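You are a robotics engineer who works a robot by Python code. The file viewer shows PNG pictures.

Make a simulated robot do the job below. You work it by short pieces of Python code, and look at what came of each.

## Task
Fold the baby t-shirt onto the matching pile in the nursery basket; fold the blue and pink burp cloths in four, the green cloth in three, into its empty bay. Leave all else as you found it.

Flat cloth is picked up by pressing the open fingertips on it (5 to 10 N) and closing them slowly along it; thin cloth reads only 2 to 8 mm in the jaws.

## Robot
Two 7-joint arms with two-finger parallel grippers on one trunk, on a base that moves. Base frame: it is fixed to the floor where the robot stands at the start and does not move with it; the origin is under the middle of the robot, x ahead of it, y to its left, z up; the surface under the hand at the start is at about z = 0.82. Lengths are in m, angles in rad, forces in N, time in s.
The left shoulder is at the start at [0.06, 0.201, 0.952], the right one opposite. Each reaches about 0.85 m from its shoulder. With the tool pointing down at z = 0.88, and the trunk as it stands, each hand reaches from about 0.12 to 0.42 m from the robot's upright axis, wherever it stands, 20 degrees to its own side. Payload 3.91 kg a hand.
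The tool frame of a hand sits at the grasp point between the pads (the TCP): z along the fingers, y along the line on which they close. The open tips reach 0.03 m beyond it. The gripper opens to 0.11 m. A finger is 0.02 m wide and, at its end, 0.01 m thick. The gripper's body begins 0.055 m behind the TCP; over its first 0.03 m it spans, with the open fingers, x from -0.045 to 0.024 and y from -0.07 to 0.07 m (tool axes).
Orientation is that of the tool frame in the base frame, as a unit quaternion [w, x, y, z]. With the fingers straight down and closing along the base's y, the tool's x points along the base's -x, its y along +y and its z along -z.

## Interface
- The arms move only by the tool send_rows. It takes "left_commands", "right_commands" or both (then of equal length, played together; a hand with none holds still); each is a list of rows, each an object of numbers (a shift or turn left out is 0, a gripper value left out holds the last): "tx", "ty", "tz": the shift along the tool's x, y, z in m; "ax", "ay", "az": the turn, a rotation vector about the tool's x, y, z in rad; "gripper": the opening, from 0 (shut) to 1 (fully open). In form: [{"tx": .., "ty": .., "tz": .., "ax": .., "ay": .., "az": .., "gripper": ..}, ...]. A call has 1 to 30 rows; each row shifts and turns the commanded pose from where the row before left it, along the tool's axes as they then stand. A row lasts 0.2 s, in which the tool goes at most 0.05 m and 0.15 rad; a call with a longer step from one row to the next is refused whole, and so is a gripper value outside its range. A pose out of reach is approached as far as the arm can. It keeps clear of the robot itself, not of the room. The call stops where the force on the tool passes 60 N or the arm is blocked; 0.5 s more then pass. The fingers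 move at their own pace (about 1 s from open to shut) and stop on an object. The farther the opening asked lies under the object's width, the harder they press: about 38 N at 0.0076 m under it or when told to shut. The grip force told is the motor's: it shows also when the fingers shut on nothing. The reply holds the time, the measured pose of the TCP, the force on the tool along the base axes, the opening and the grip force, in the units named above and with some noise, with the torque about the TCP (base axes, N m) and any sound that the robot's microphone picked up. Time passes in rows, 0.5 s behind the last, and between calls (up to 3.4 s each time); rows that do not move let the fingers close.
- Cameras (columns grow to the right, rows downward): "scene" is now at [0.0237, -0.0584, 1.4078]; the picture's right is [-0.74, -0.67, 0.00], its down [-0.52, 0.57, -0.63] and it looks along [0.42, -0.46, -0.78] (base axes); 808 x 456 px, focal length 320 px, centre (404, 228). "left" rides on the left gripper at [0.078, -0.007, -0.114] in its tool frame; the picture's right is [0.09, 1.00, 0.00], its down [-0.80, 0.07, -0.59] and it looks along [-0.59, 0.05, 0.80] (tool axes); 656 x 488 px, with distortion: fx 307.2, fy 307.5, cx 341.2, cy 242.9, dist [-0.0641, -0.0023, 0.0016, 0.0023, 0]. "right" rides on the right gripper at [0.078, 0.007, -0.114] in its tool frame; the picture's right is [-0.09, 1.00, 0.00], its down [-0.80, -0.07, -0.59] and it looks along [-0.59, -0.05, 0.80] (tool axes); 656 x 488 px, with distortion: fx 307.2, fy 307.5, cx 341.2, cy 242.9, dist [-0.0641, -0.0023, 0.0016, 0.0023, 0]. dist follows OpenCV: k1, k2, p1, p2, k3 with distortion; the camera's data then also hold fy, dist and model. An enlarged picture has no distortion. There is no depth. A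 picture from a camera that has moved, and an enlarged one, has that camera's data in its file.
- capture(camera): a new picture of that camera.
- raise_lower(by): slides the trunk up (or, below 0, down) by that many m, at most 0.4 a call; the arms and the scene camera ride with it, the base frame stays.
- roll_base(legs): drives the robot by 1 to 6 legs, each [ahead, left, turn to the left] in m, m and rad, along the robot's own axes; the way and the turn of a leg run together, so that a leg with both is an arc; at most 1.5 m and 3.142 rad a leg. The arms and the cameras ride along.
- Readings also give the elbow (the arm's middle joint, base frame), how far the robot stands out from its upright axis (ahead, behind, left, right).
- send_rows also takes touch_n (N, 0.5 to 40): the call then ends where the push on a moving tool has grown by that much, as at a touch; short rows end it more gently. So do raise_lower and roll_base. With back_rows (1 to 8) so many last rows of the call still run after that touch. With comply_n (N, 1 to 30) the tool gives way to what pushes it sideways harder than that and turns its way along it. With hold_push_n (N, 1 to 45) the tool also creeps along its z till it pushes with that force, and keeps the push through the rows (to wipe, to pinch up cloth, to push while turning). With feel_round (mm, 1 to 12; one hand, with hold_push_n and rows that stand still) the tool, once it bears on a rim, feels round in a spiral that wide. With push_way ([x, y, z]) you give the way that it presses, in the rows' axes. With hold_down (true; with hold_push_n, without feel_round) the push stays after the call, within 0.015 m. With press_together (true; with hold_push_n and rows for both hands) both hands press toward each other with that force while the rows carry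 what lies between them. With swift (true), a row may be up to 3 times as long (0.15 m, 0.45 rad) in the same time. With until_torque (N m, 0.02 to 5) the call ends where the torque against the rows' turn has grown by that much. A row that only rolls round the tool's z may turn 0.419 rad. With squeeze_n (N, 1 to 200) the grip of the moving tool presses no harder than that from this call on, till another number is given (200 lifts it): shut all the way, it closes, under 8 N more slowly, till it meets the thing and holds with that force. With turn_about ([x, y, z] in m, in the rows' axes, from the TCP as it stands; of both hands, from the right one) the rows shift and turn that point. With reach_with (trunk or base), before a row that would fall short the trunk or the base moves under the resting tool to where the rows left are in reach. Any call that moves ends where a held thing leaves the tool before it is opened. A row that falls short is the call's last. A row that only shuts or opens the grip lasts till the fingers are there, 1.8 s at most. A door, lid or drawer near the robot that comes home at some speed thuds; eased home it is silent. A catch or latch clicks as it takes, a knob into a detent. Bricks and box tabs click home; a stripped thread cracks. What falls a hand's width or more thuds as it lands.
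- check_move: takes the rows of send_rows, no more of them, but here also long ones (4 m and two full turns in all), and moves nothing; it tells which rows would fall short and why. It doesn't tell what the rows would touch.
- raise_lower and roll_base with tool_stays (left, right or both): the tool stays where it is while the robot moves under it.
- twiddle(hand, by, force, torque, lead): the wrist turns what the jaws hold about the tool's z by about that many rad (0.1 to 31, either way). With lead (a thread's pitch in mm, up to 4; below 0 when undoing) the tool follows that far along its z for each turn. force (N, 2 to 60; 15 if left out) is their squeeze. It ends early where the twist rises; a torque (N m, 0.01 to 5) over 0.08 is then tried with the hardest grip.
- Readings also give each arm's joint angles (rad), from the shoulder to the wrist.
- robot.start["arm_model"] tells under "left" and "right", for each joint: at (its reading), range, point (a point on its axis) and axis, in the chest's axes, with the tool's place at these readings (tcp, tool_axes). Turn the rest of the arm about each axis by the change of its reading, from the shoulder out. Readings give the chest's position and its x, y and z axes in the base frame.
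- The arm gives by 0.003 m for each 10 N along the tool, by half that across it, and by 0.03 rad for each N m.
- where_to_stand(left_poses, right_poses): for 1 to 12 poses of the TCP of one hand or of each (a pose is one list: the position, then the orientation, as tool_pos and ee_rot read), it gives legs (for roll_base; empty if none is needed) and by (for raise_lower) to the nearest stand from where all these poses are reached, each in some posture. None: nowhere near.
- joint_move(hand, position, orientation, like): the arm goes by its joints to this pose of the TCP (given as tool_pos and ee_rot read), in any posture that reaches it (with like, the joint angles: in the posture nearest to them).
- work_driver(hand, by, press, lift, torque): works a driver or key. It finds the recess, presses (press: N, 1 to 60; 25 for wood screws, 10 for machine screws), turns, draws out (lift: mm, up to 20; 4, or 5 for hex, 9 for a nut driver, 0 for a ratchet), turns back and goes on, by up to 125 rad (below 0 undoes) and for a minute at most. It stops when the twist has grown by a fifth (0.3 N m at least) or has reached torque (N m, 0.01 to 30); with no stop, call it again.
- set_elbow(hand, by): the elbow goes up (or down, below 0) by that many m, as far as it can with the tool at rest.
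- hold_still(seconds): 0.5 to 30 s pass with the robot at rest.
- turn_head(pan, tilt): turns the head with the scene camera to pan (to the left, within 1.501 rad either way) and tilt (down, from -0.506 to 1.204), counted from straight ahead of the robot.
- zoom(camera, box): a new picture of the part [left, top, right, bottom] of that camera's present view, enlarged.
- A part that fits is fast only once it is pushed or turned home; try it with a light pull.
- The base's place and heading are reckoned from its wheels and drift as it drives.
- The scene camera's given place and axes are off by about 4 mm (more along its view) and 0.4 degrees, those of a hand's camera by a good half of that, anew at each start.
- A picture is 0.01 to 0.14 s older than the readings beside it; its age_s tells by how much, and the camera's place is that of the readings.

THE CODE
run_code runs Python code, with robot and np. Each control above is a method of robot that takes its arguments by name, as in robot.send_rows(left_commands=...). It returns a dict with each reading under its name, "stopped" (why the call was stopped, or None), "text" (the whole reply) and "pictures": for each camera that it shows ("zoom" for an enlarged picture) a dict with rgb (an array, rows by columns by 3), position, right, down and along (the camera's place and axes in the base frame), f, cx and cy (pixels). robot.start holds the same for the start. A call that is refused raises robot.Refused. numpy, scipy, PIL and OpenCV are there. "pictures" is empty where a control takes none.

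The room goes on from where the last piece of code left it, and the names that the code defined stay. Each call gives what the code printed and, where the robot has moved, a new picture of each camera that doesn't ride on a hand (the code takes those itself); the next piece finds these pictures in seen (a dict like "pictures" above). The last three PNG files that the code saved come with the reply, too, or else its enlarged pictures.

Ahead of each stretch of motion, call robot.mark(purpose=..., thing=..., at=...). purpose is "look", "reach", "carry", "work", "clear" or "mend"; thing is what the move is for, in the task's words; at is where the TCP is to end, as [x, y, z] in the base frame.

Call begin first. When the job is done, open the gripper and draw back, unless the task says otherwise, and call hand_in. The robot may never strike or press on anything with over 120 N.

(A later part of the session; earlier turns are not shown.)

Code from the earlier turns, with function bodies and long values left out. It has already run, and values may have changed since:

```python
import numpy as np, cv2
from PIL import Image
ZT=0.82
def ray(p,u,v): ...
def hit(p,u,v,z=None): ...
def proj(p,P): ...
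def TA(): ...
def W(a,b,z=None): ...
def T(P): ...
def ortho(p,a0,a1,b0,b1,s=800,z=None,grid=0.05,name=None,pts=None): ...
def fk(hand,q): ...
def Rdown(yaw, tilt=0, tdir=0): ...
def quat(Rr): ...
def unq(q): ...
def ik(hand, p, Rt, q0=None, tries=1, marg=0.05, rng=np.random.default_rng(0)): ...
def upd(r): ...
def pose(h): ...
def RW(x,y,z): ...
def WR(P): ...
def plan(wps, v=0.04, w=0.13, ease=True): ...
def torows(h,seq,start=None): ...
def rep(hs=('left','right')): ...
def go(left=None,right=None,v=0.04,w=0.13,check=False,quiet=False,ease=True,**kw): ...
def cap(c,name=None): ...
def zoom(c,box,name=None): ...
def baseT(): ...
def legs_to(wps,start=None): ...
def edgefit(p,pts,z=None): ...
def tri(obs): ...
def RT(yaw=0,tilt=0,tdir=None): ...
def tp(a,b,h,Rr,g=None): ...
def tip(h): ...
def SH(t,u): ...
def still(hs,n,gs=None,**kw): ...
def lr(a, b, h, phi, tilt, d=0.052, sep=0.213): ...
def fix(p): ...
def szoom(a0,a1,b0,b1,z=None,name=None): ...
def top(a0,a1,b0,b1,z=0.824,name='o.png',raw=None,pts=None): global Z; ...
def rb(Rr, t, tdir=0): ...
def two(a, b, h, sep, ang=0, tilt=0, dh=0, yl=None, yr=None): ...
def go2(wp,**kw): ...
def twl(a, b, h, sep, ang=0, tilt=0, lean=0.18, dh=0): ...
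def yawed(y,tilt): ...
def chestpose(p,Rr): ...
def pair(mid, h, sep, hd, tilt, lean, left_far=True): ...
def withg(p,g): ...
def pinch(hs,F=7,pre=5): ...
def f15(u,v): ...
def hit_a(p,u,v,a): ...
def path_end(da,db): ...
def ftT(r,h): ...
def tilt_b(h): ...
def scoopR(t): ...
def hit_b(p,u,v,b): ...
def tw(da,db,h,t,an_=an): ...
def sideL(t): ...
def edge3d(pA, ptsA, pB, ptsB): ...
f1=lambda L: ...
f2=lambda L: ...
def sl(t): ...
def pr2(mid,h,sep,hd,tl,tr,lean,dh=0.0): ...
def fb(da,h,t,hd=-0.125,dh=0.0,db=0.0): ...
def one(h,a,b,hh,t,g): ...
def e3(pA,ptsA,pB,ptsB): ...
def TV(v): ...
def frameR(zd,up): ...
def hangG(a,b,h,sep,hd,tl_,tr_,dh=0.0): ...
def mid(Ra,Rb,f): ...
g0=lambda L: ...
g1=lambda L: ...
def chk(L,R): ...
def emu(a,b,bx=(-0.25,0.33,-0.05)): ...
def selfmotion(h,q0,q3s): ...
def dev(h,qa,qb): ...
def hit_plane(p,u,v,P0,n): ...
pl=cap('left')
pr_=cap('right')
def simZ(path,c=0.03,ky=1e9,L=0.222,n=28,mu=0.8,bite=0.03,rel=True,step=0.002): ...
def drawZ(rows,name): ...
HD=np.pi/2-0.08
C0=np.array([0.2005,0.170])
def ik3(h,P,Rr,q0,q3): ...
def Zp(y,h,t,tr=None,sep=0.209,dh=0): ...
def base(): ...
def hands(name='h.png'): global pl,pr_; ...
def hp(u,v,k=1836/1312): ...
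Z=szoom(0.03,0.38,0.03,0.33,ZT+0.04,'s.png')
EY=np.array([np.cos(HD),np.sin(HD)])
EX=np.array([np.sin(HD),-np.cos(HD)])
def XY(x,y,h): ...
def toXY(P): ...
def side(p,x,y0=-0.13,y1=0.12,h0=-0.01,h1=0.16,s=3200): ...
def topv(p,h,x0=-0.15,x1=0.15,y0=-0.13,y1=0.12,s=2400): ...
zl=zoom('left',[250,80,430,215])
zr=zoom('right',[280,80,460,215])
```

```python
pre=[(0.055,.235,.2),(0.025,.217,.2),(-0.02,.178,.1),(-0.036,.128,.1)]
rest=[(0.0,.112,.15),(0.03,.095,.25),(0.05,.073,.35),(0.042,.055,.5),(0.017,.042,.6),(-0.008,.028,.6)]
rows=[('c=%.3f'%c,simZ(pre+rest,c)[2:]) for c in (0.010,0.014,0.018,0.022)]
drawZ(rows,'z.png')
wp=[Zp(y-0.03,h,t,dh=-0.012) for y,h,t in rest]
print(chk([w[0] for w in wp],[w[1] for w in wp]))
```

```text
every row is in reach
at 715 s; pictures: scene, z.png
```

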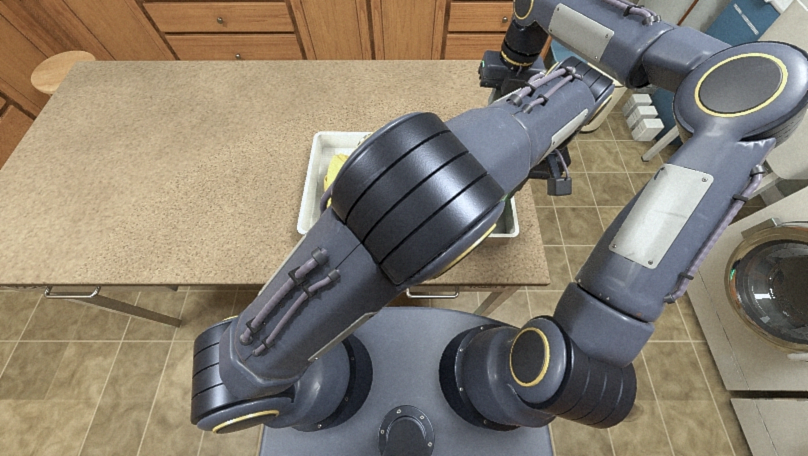

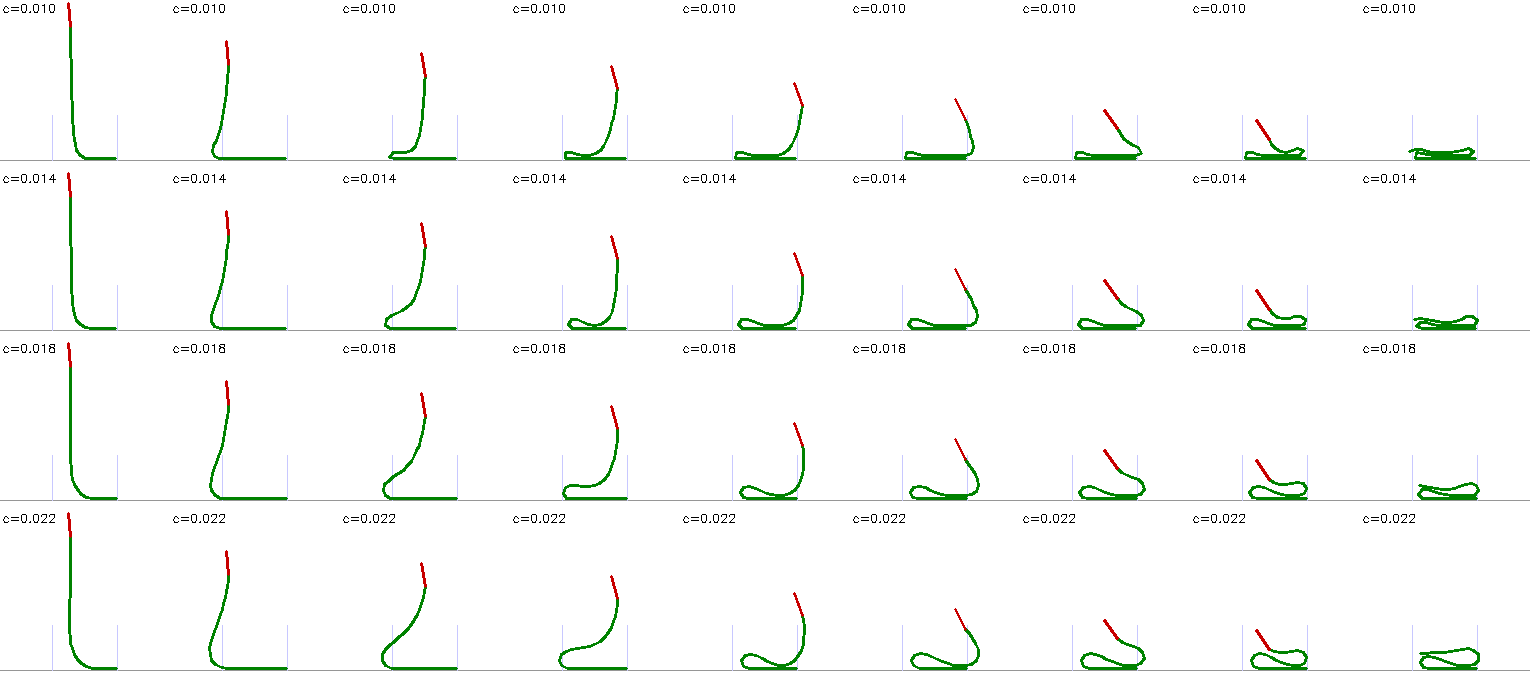

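```python
robot.mark(purpose="work",thing="green cloth",at=[float(x) for x in W(0.202,0.188,ZT+0.135)])
go2([Zp(-0.03,0.115,0.15,dh=-0.008),Zp(0.0,0.098,0.25,dh=-0.012),Zp(0.02,0.078,0.33,dh=-0.012)],v=0.015,w=0.08)
hands()
Image.fromarray(np.hstack([topv(pl,0.03),topv(pr_,0.035)])).save('o.png')
Z=szoom(0.03,0.38,0.03,0.33,ZT+0.04,'s.png')
```

```text
check 8 every row is in reach
left T [0.0976 0.189  0.9489] F [0.1 0.2 0.3] w 0.0042 gf 4.9 elb [ 0.15 -0.02  1.3 ] q [-1.26  1.11 -0.61  1.4   0.09  1.25  0.74]
right T [0.3056 0.1716 0.96  ] F [ 0.2 -0.7  0.1] w 0.0034 gf 12.8 elb [ 0.32 -0.34  1.23] q [ 0.26  0.92  0.66  1.24 -0.58  1.18 -2.69]
 err left [-0.5 -0.   0.5] 0.004 rows 8
 err right [ 0.1  0.5 -0.4] 0.006 rows 8
["left joints allow a turn about the tool's z of: [4.363, -2.793]", "right joints allow a turn about the tool's z of: [5.585, -0.524]"]
at 717 s; pictures: scene, h.png, o.png, s.png
```

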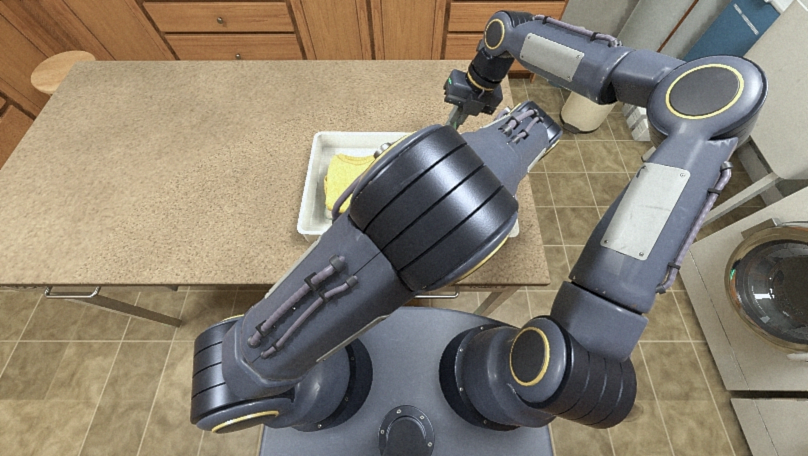

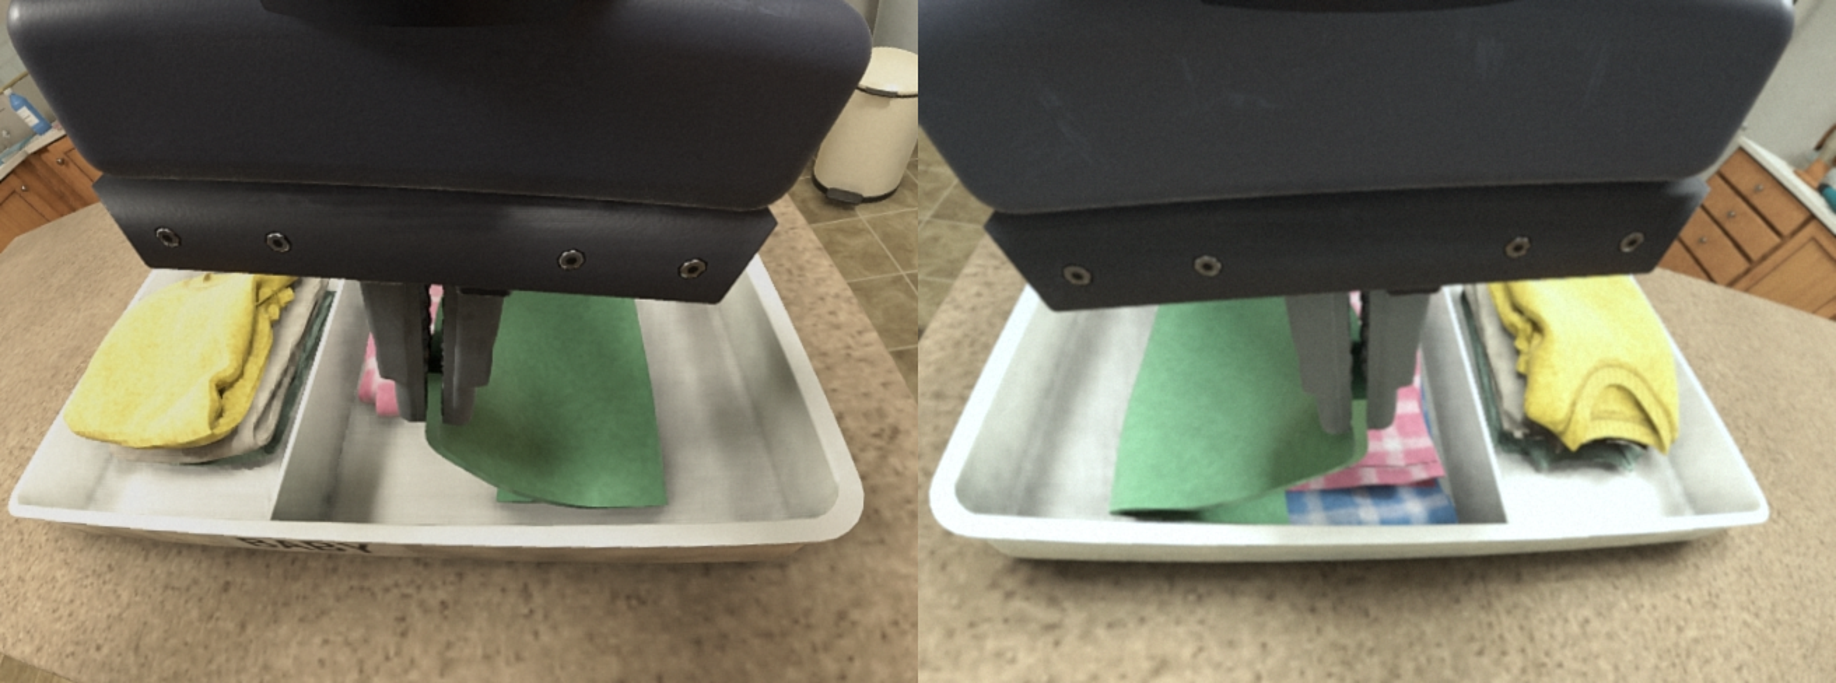

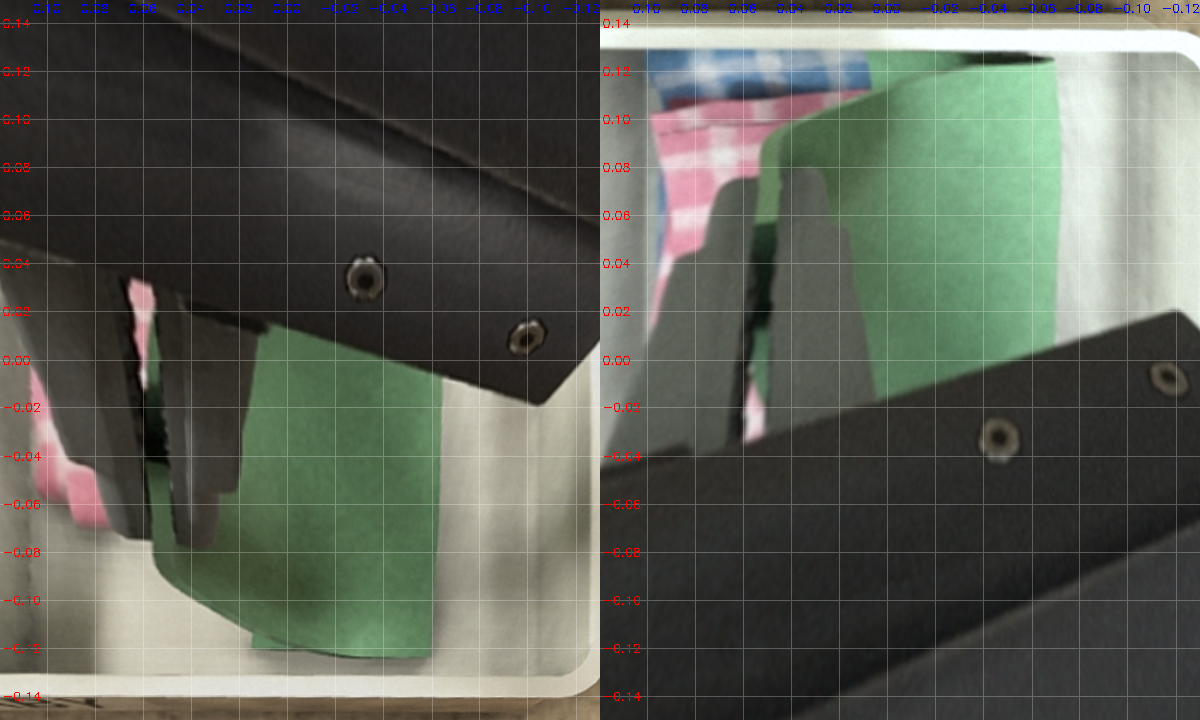

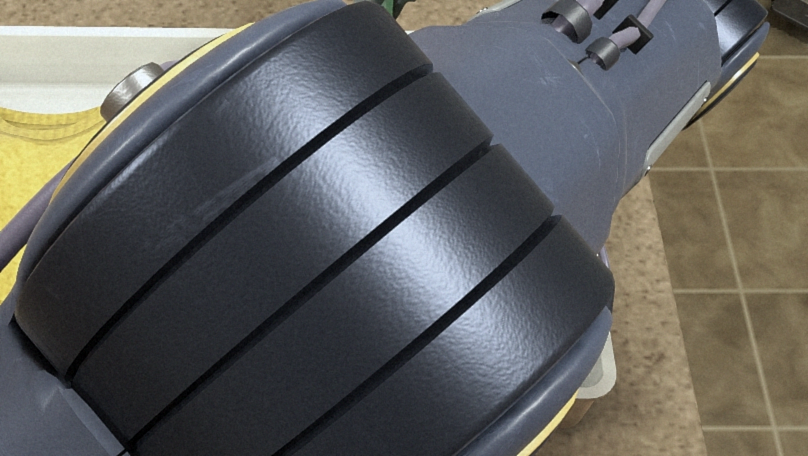

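```python
robot.mark(purpose="work",thing="green cloth",at=[float(x) for x in W(0.2,0.143,ZT+0.097)])
go2([Zp(0.021,0.065,0.42,dh=-0.012),Zp(0.012,0.053,0.52,dh=-0.012),Zp(-0.012,0.043,0.6,dh=-0.012)],v=0.012,w=0.07)
hands()
Image.fromarray(np.hstack([topv(pl,0.035),topv(pr_,0.04)])).save('o.png')
Image.fromarray(np.hstack([side(pl,-0.12),side(pr_,0.122)])).save('s.png')
```

```text
check 7 every row is in reach
left T [0.0938 0.15   0.91  ] F [ 0.4 -0.1  0.2] w 0.0042 gf 5.7 elb [ 0.16 -0.08  1.22] q [-1.25  1.4  -0.6   1.06  0.04  1.53  0.84]
right T [0.3022 0.1337 0.9214] F [ 0.  -0.8 -0.2] w 0.0034 gf 12.4 elb [ 0.31 -0.4   1.18] q [ 0.52  1.    0.79  1.28 -0.45  1.07 -2.92]
 err left [-0.2 -0.6  0.2] 0.003 rows 7
 err right [-0.7 -0.5 -0.4] 0.006 rows 7
["left joints allow a turn about the tool's z of: [4.363, -2.269]", "right joints allow a turn about the tool's z of: [4.887, -0.349]"]
at 719 s; pictures: scene, h.png, o.png, s.png
```

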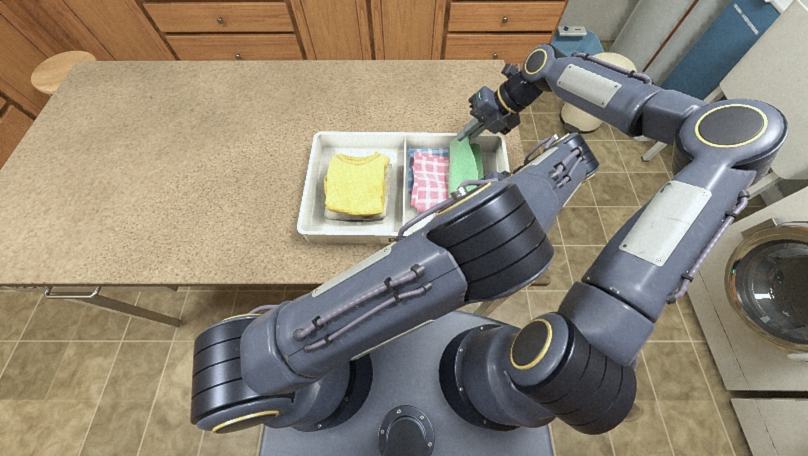

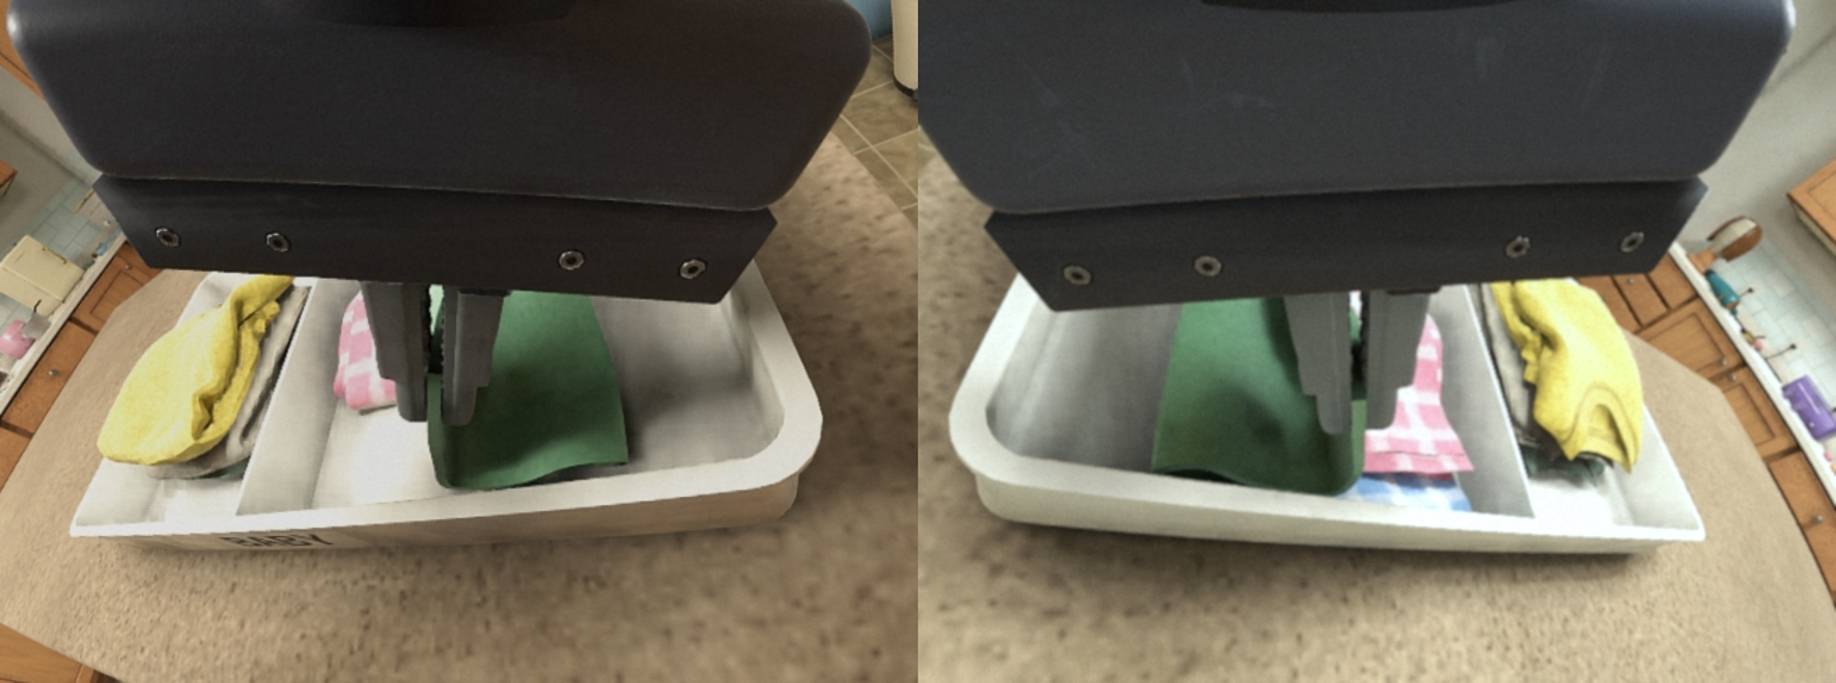

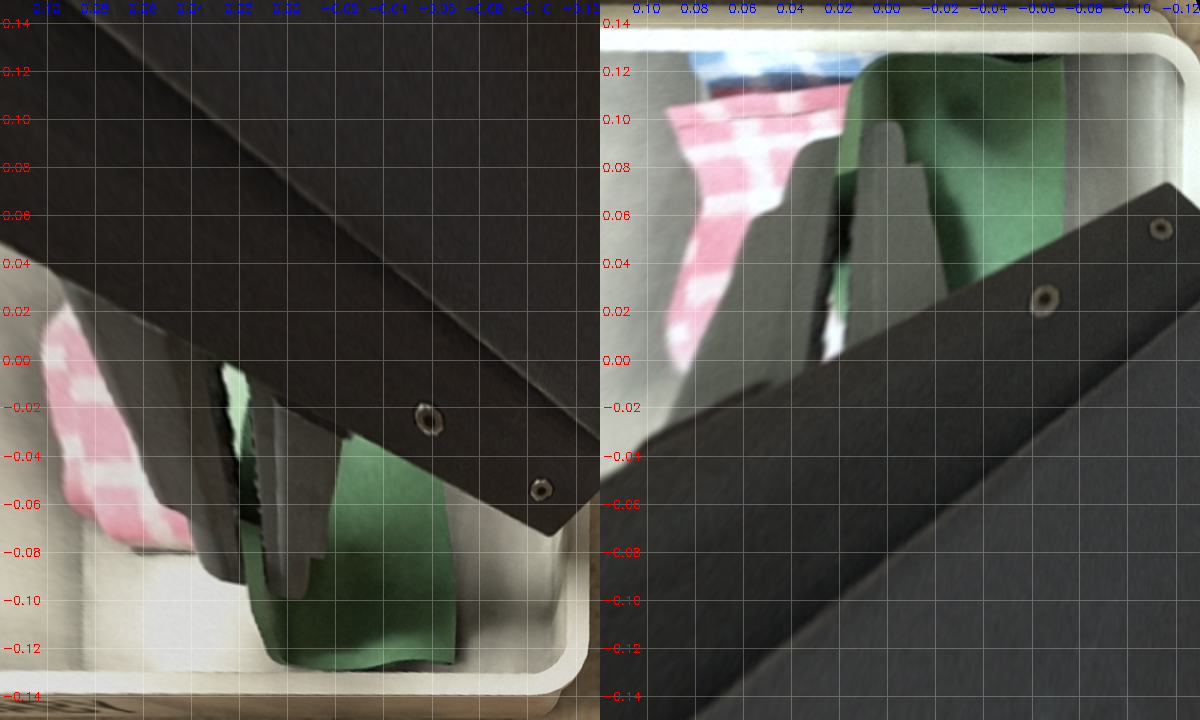

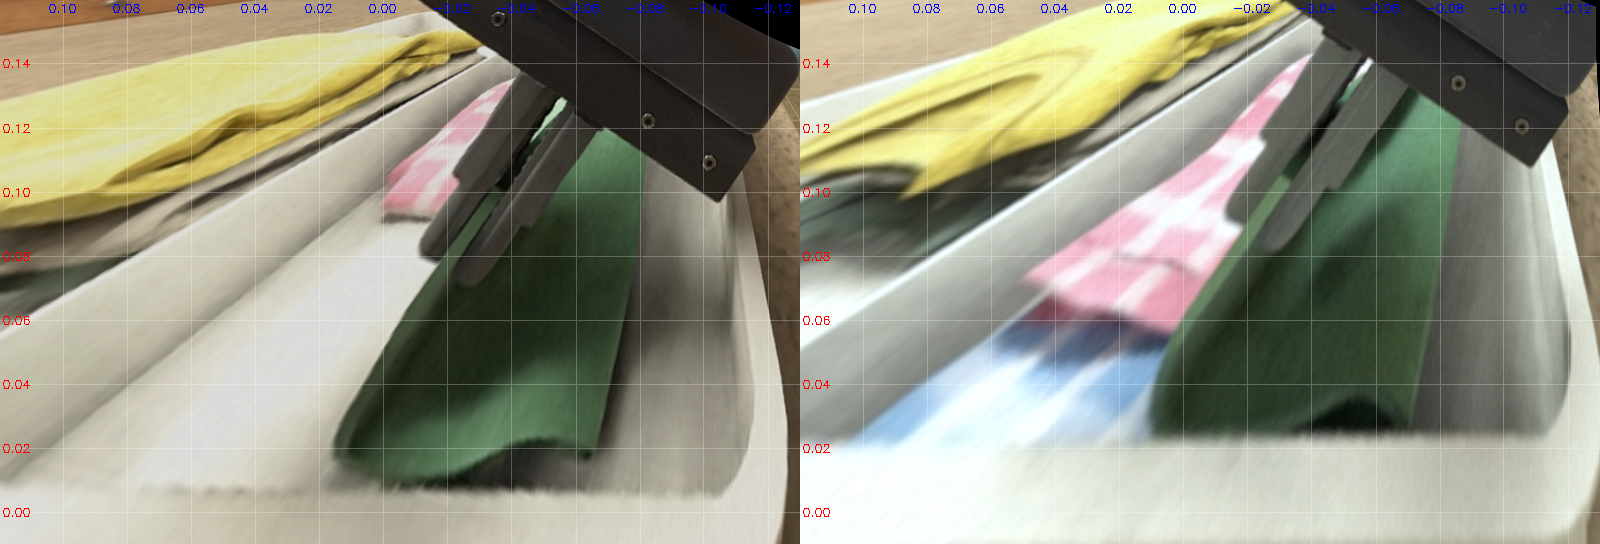

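```python
Z=szoom(0.03,0.38,0.03,0.33,ZT+0.04,'s.png')
Image.fromarray(topv(Z,0.04)).save('o.png')
```

```text
at 719 s; pictures: s.png, o.png
```

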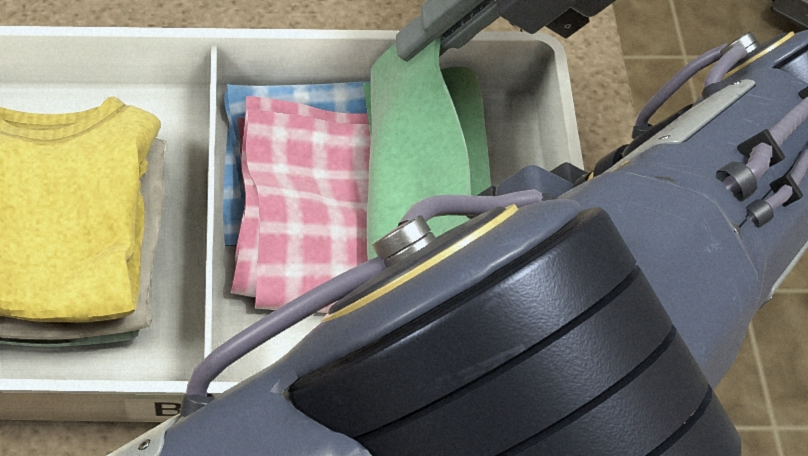

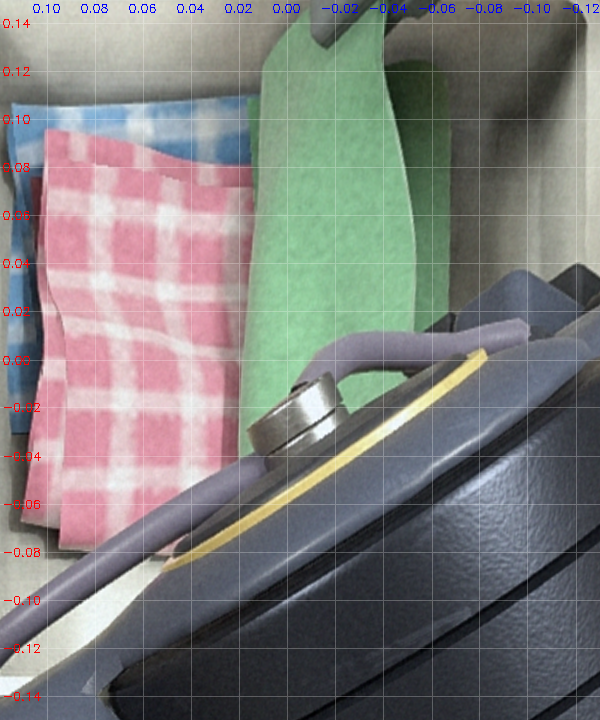

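```python
robot.mark(purpose="work",thing="green cloth",at=[float(x) for x in W(0.198,0.118,ZT+0.075)])
go2([Zp(-0.025,0.032,0.63,dh=-0.011),Zp(-0.035,0.021,0.65,dh=-0.01)],v=0.01,w=0.07)
hands()
Z=szoom(0.03,0.38,0.03,0.33,ZT+0.04)
Image.fromarray(topv(Z,0.04)).save('o.png')
Image.fromarray(np.hstack([side(pl,-0.12),side(pr_,0.122)])).save('s.png')
```

```text
check 5 every row is in reach
left T [0.0923 0.1248 0.8878] F [ 0.3 -0.2  0.1] w 0.0042 gf 5.7 elb [ 0.17 -0.1   1.18] q [-1.23  1.53 -0.59  0.88  0.04  1.63  0.88]
right T [0.3002 0.1078 0.8979] F [-0.2 -0.8 -0.2] w 0.0034 gf 12.8 elb [ 0.3  -0.43  1.14] q [ 0.64  1.1   0.92  1.25 -0.55  1.11 -2.96]
 err left [ 0.4  0.4 -0.1] 0.004 rows 5
 err right [0.7 0.4 0. ] 0.004 rows 5
["left joints allow a turn about the tool's z of: [4.189, -1.92]", "right joints allow a turn about the tool's z of: [5.411, -0.175]"]
at 720 s; pictures: scene, h.png, o.png, s.png
```

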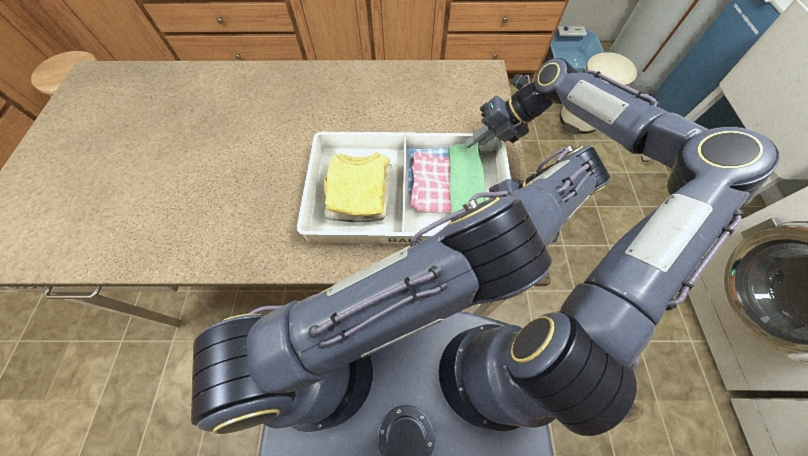

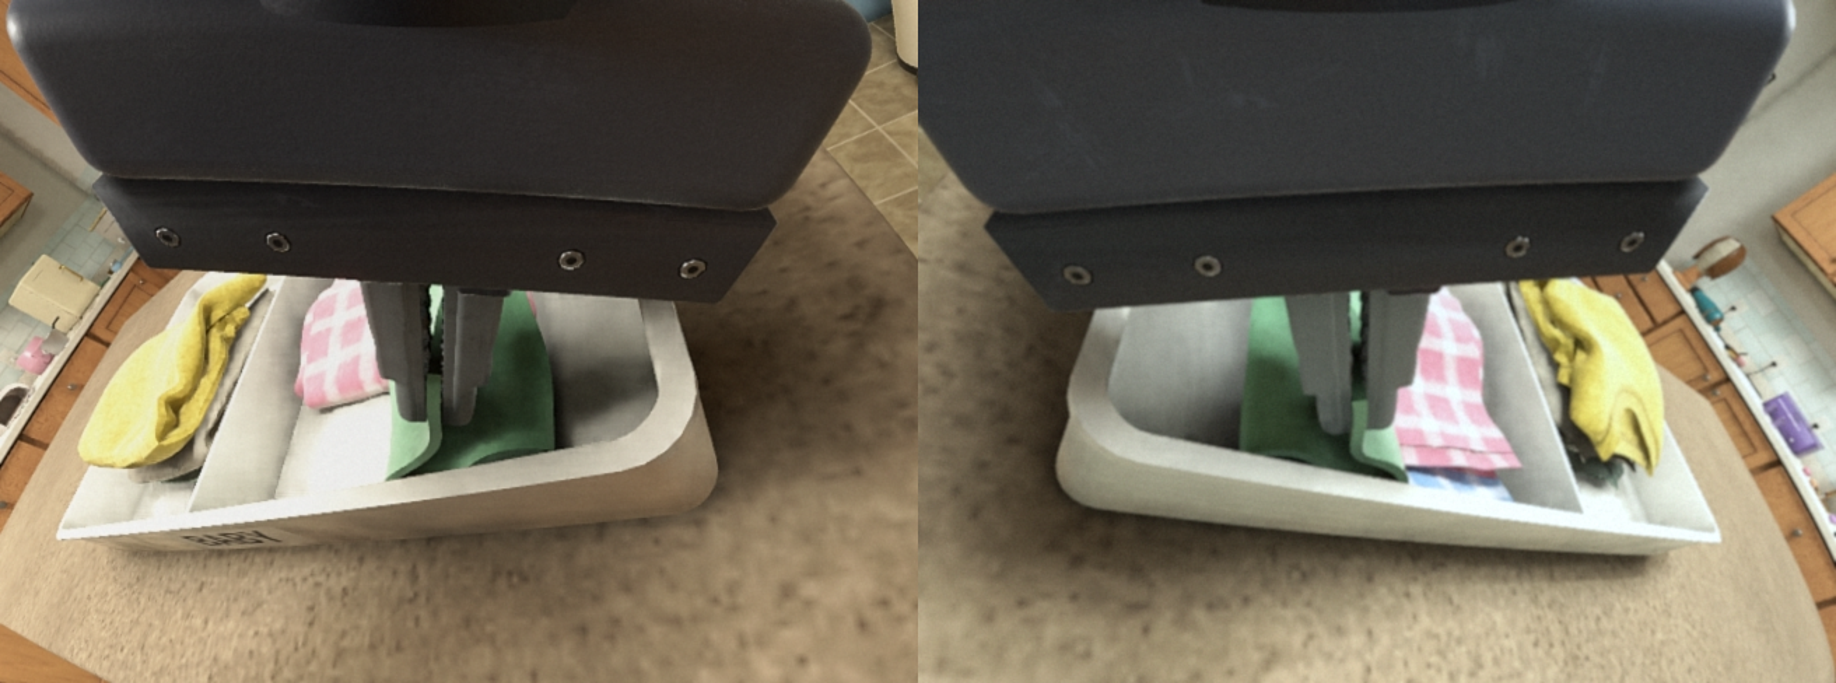

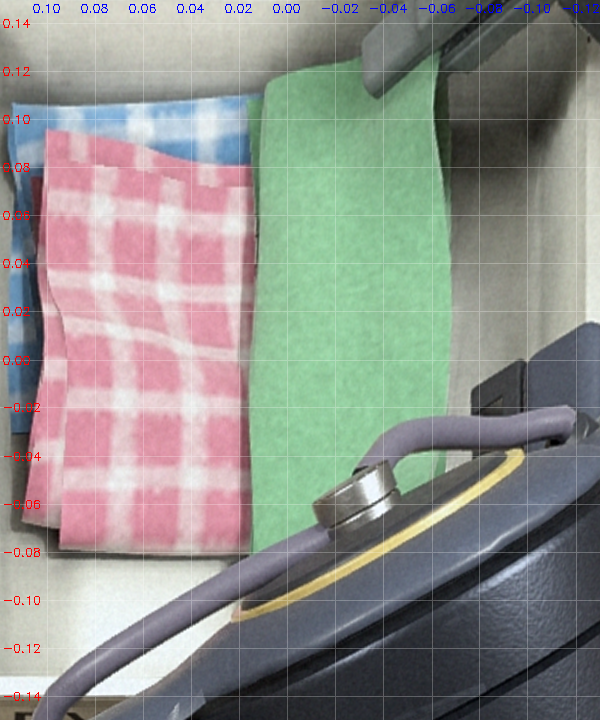

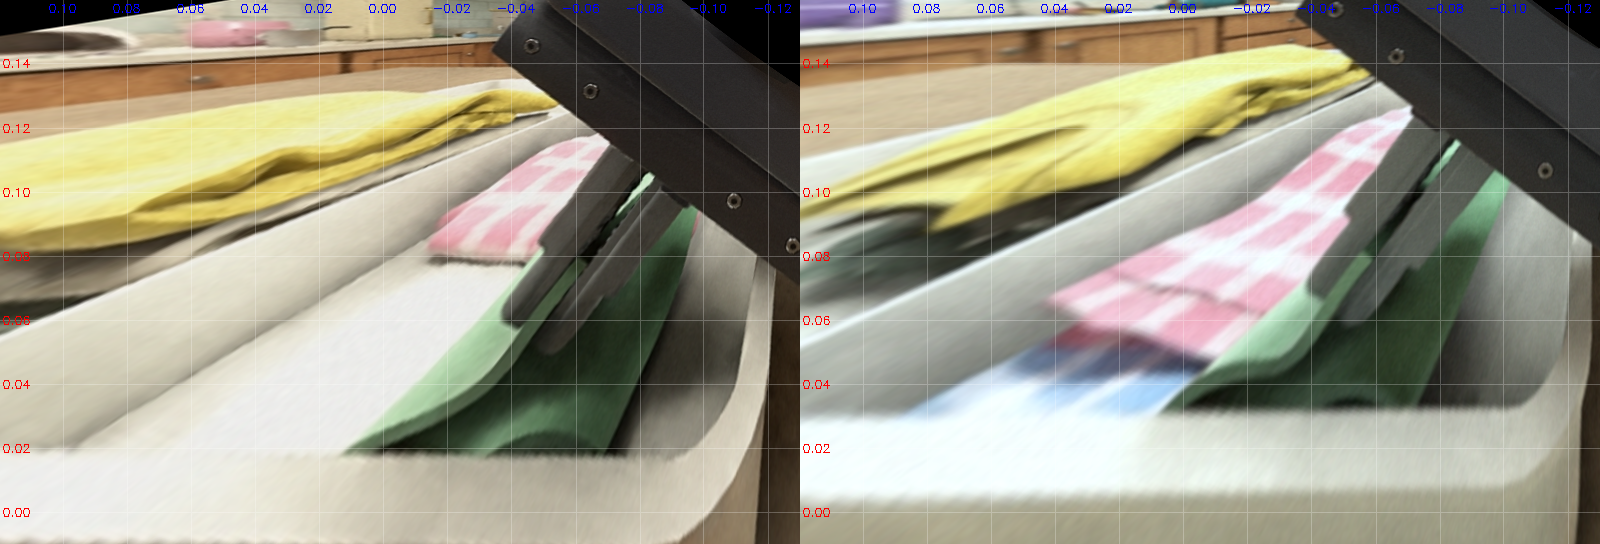

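```python
wp=[withg(Zp(-0.058,0.032,0.62,dh=-0.01),0.15),withg(Zp(-0.072,0.05,0.5,dh=-0.01),0.15),withg(Zp(-0.06,0.13,0.2,sep=0.22),0.15)]
txt=chk([w[0] for w in wp],[w[1] for w in wp]); print(txt)
if 'every row is in reach' in txt:
    robot.mark(purpose="clear",thing="green cloth",at=[float(x) for x in W(0.196,0.105,ZT+0.19)])
    still(['left','right'],2,gs=[0.1,0.15])
    go([w[0] for w in wp],[w[1] for w in wp],v=0.015,w=0.08)
    hands()
    Image.fromarray(np.hstack([topv(pl,0.035),topv(pr_,0.04)])).save('o.png')
```

```text
every row is in reach
left T [0.0859 0.1131 1.0078] F [-0.4  0.4  0.5] w 0.0163 gf 0.1 elb [ 0.15 -0.02  1.3 ] q [-1.27  1.11 -0.57  1.14  0.17  1.41  0.79]
right T [0.3059 0.0951 1.0078] F [ 0.2 -0.4  0.1] w 0.0164 gf 0.1 elb [ 0.3  -0.36  1.24] q [ 0.34  0.86  0.77  1.14 -0.72  1.4  -2.73]
 err left [-0.3  0.2  0.4] 0.001 rows 11
 err right [-0.3  1.   0.4] 0.004 rows 11
["left joints allow a turn about the tool's z of: [4.363, -2.618]", "right joints allow a turn about the tool's z of: [1.92, -0.349]"]
at 729 s; pictures: scene, h.png, o.png
```

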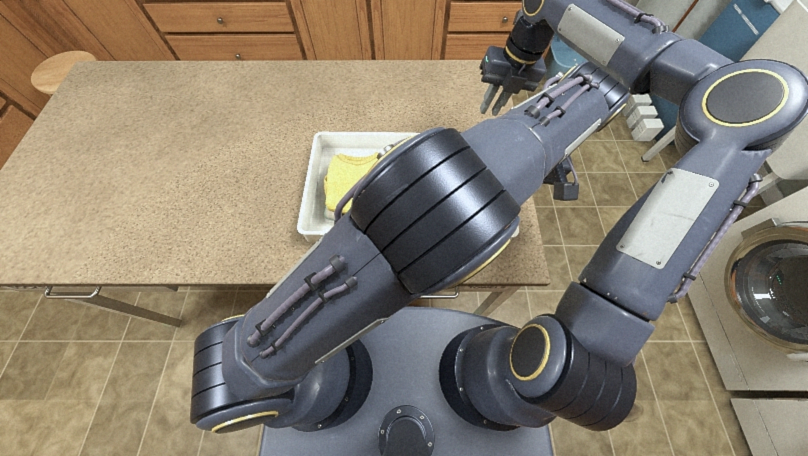

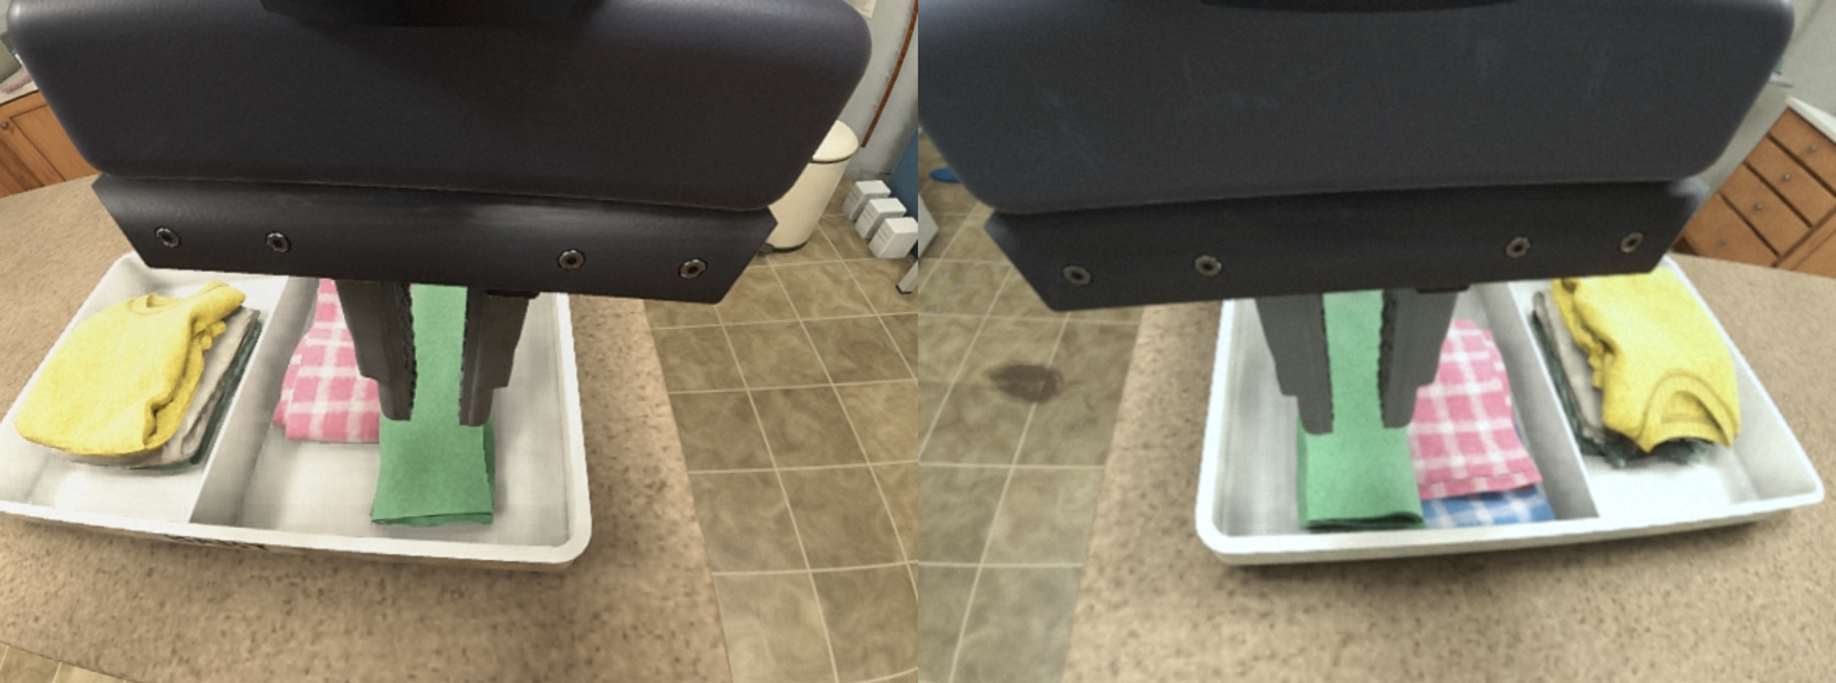

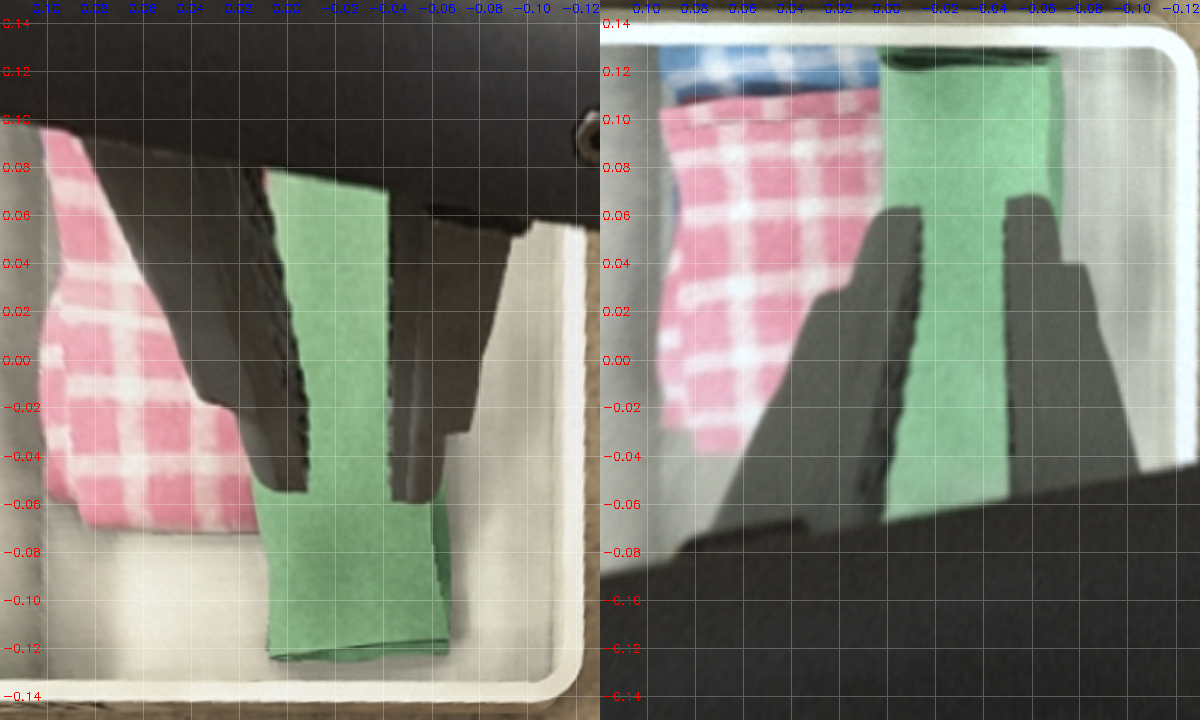

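```python
def hz(c,u0,v0,u1,v1):
    p=zoom(c,[655-u1,487-v1,655-u0,487-v0]); return p
z1=hz('left',170,190,400,390); z2=hz('right',260,200,490,390); z3=hz('left',0,170,230,360); z4=hz('right',420,170,650,360)
f=lambda p:np.array(Image.fromarray(p['rgb'][::-1,::-1]).resize((820,640)))
Image.fromarray(np.vstack([np.hstack([f(z1),f(z2)]),np.hstack([f(z3),f(z4)])])).save('z.png')
```

```text
at 729 s; pictures: z.png
```

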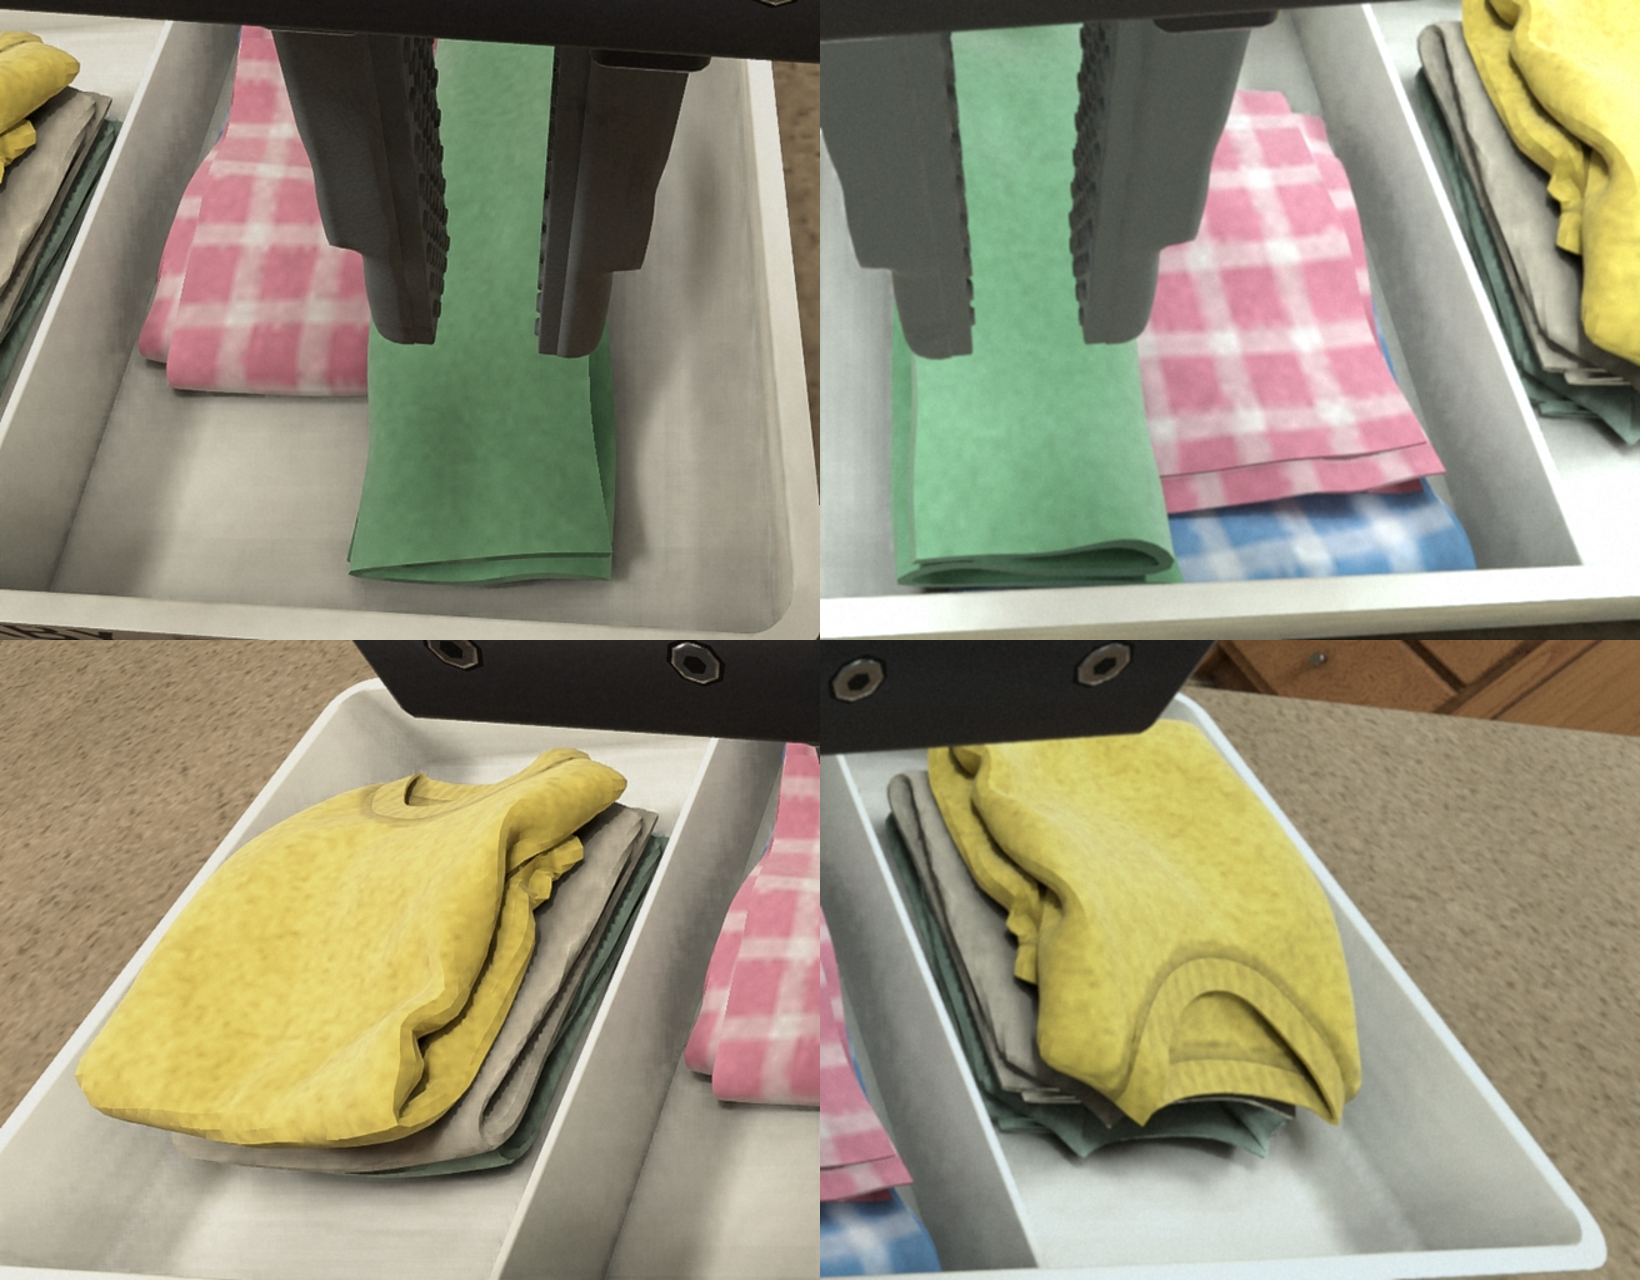

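```python
Lw=[tp(0.07,0.25,0.19,RT(-0.2,0),0.6),tp(0.05,0.40,0.20,RT(-0.45,0),1.0)]
Rw=[tp(0.26,0.04,0.20,RT(np.pi-0.6,0),0.6),tp(0.15,-0.03,0.22,RT(np.pi-1.3,0),1.0)]
txt=chk(Lw,Rw); print(txt)
if 'every row is in reach' in txt:
    robot.mark(purpose="clear",thing="green cloth",at=[float(x) for x in Lw[-1][0]])
    go(Lw,Rw,v=0.035,w=0.13)
    hands()
    Z=szoom(0.03,0.38,0.03,0.56,ZT+0.04,'s.png')
```

```text
every row is in reach
left T [0.0492 0.3992 1.0501] F [-0.7  1.3  0.7] w 0.1097 gf 0.0 elb [0.08 0.25 1.39] q [-1.24  0.19 -0.72  2.06 -0.2   1.11  0.24]
right T [ 0.1495 -0.03    1.0695] F [ 0.2 -0.1  0. ] w 0.11 gf 0.1 elb [ 0.14 -0.36  1.35] q [ 0.55  0.27  0.54  1.6  -0.5   1.33 -1.81]
 err left [ 1.1 -0.2  0.1] 0.002 rows 11
 err right [ 0.2 -0.4 -0.5] 0.001 rows 11
["left joints allow a turn about the tool's z of: [3.316, -3.316]", "right joints allow a turn about the tool's z of: [4.887, -1.222]"]
at 732 s; pictures: scene, h.png, s.png
```

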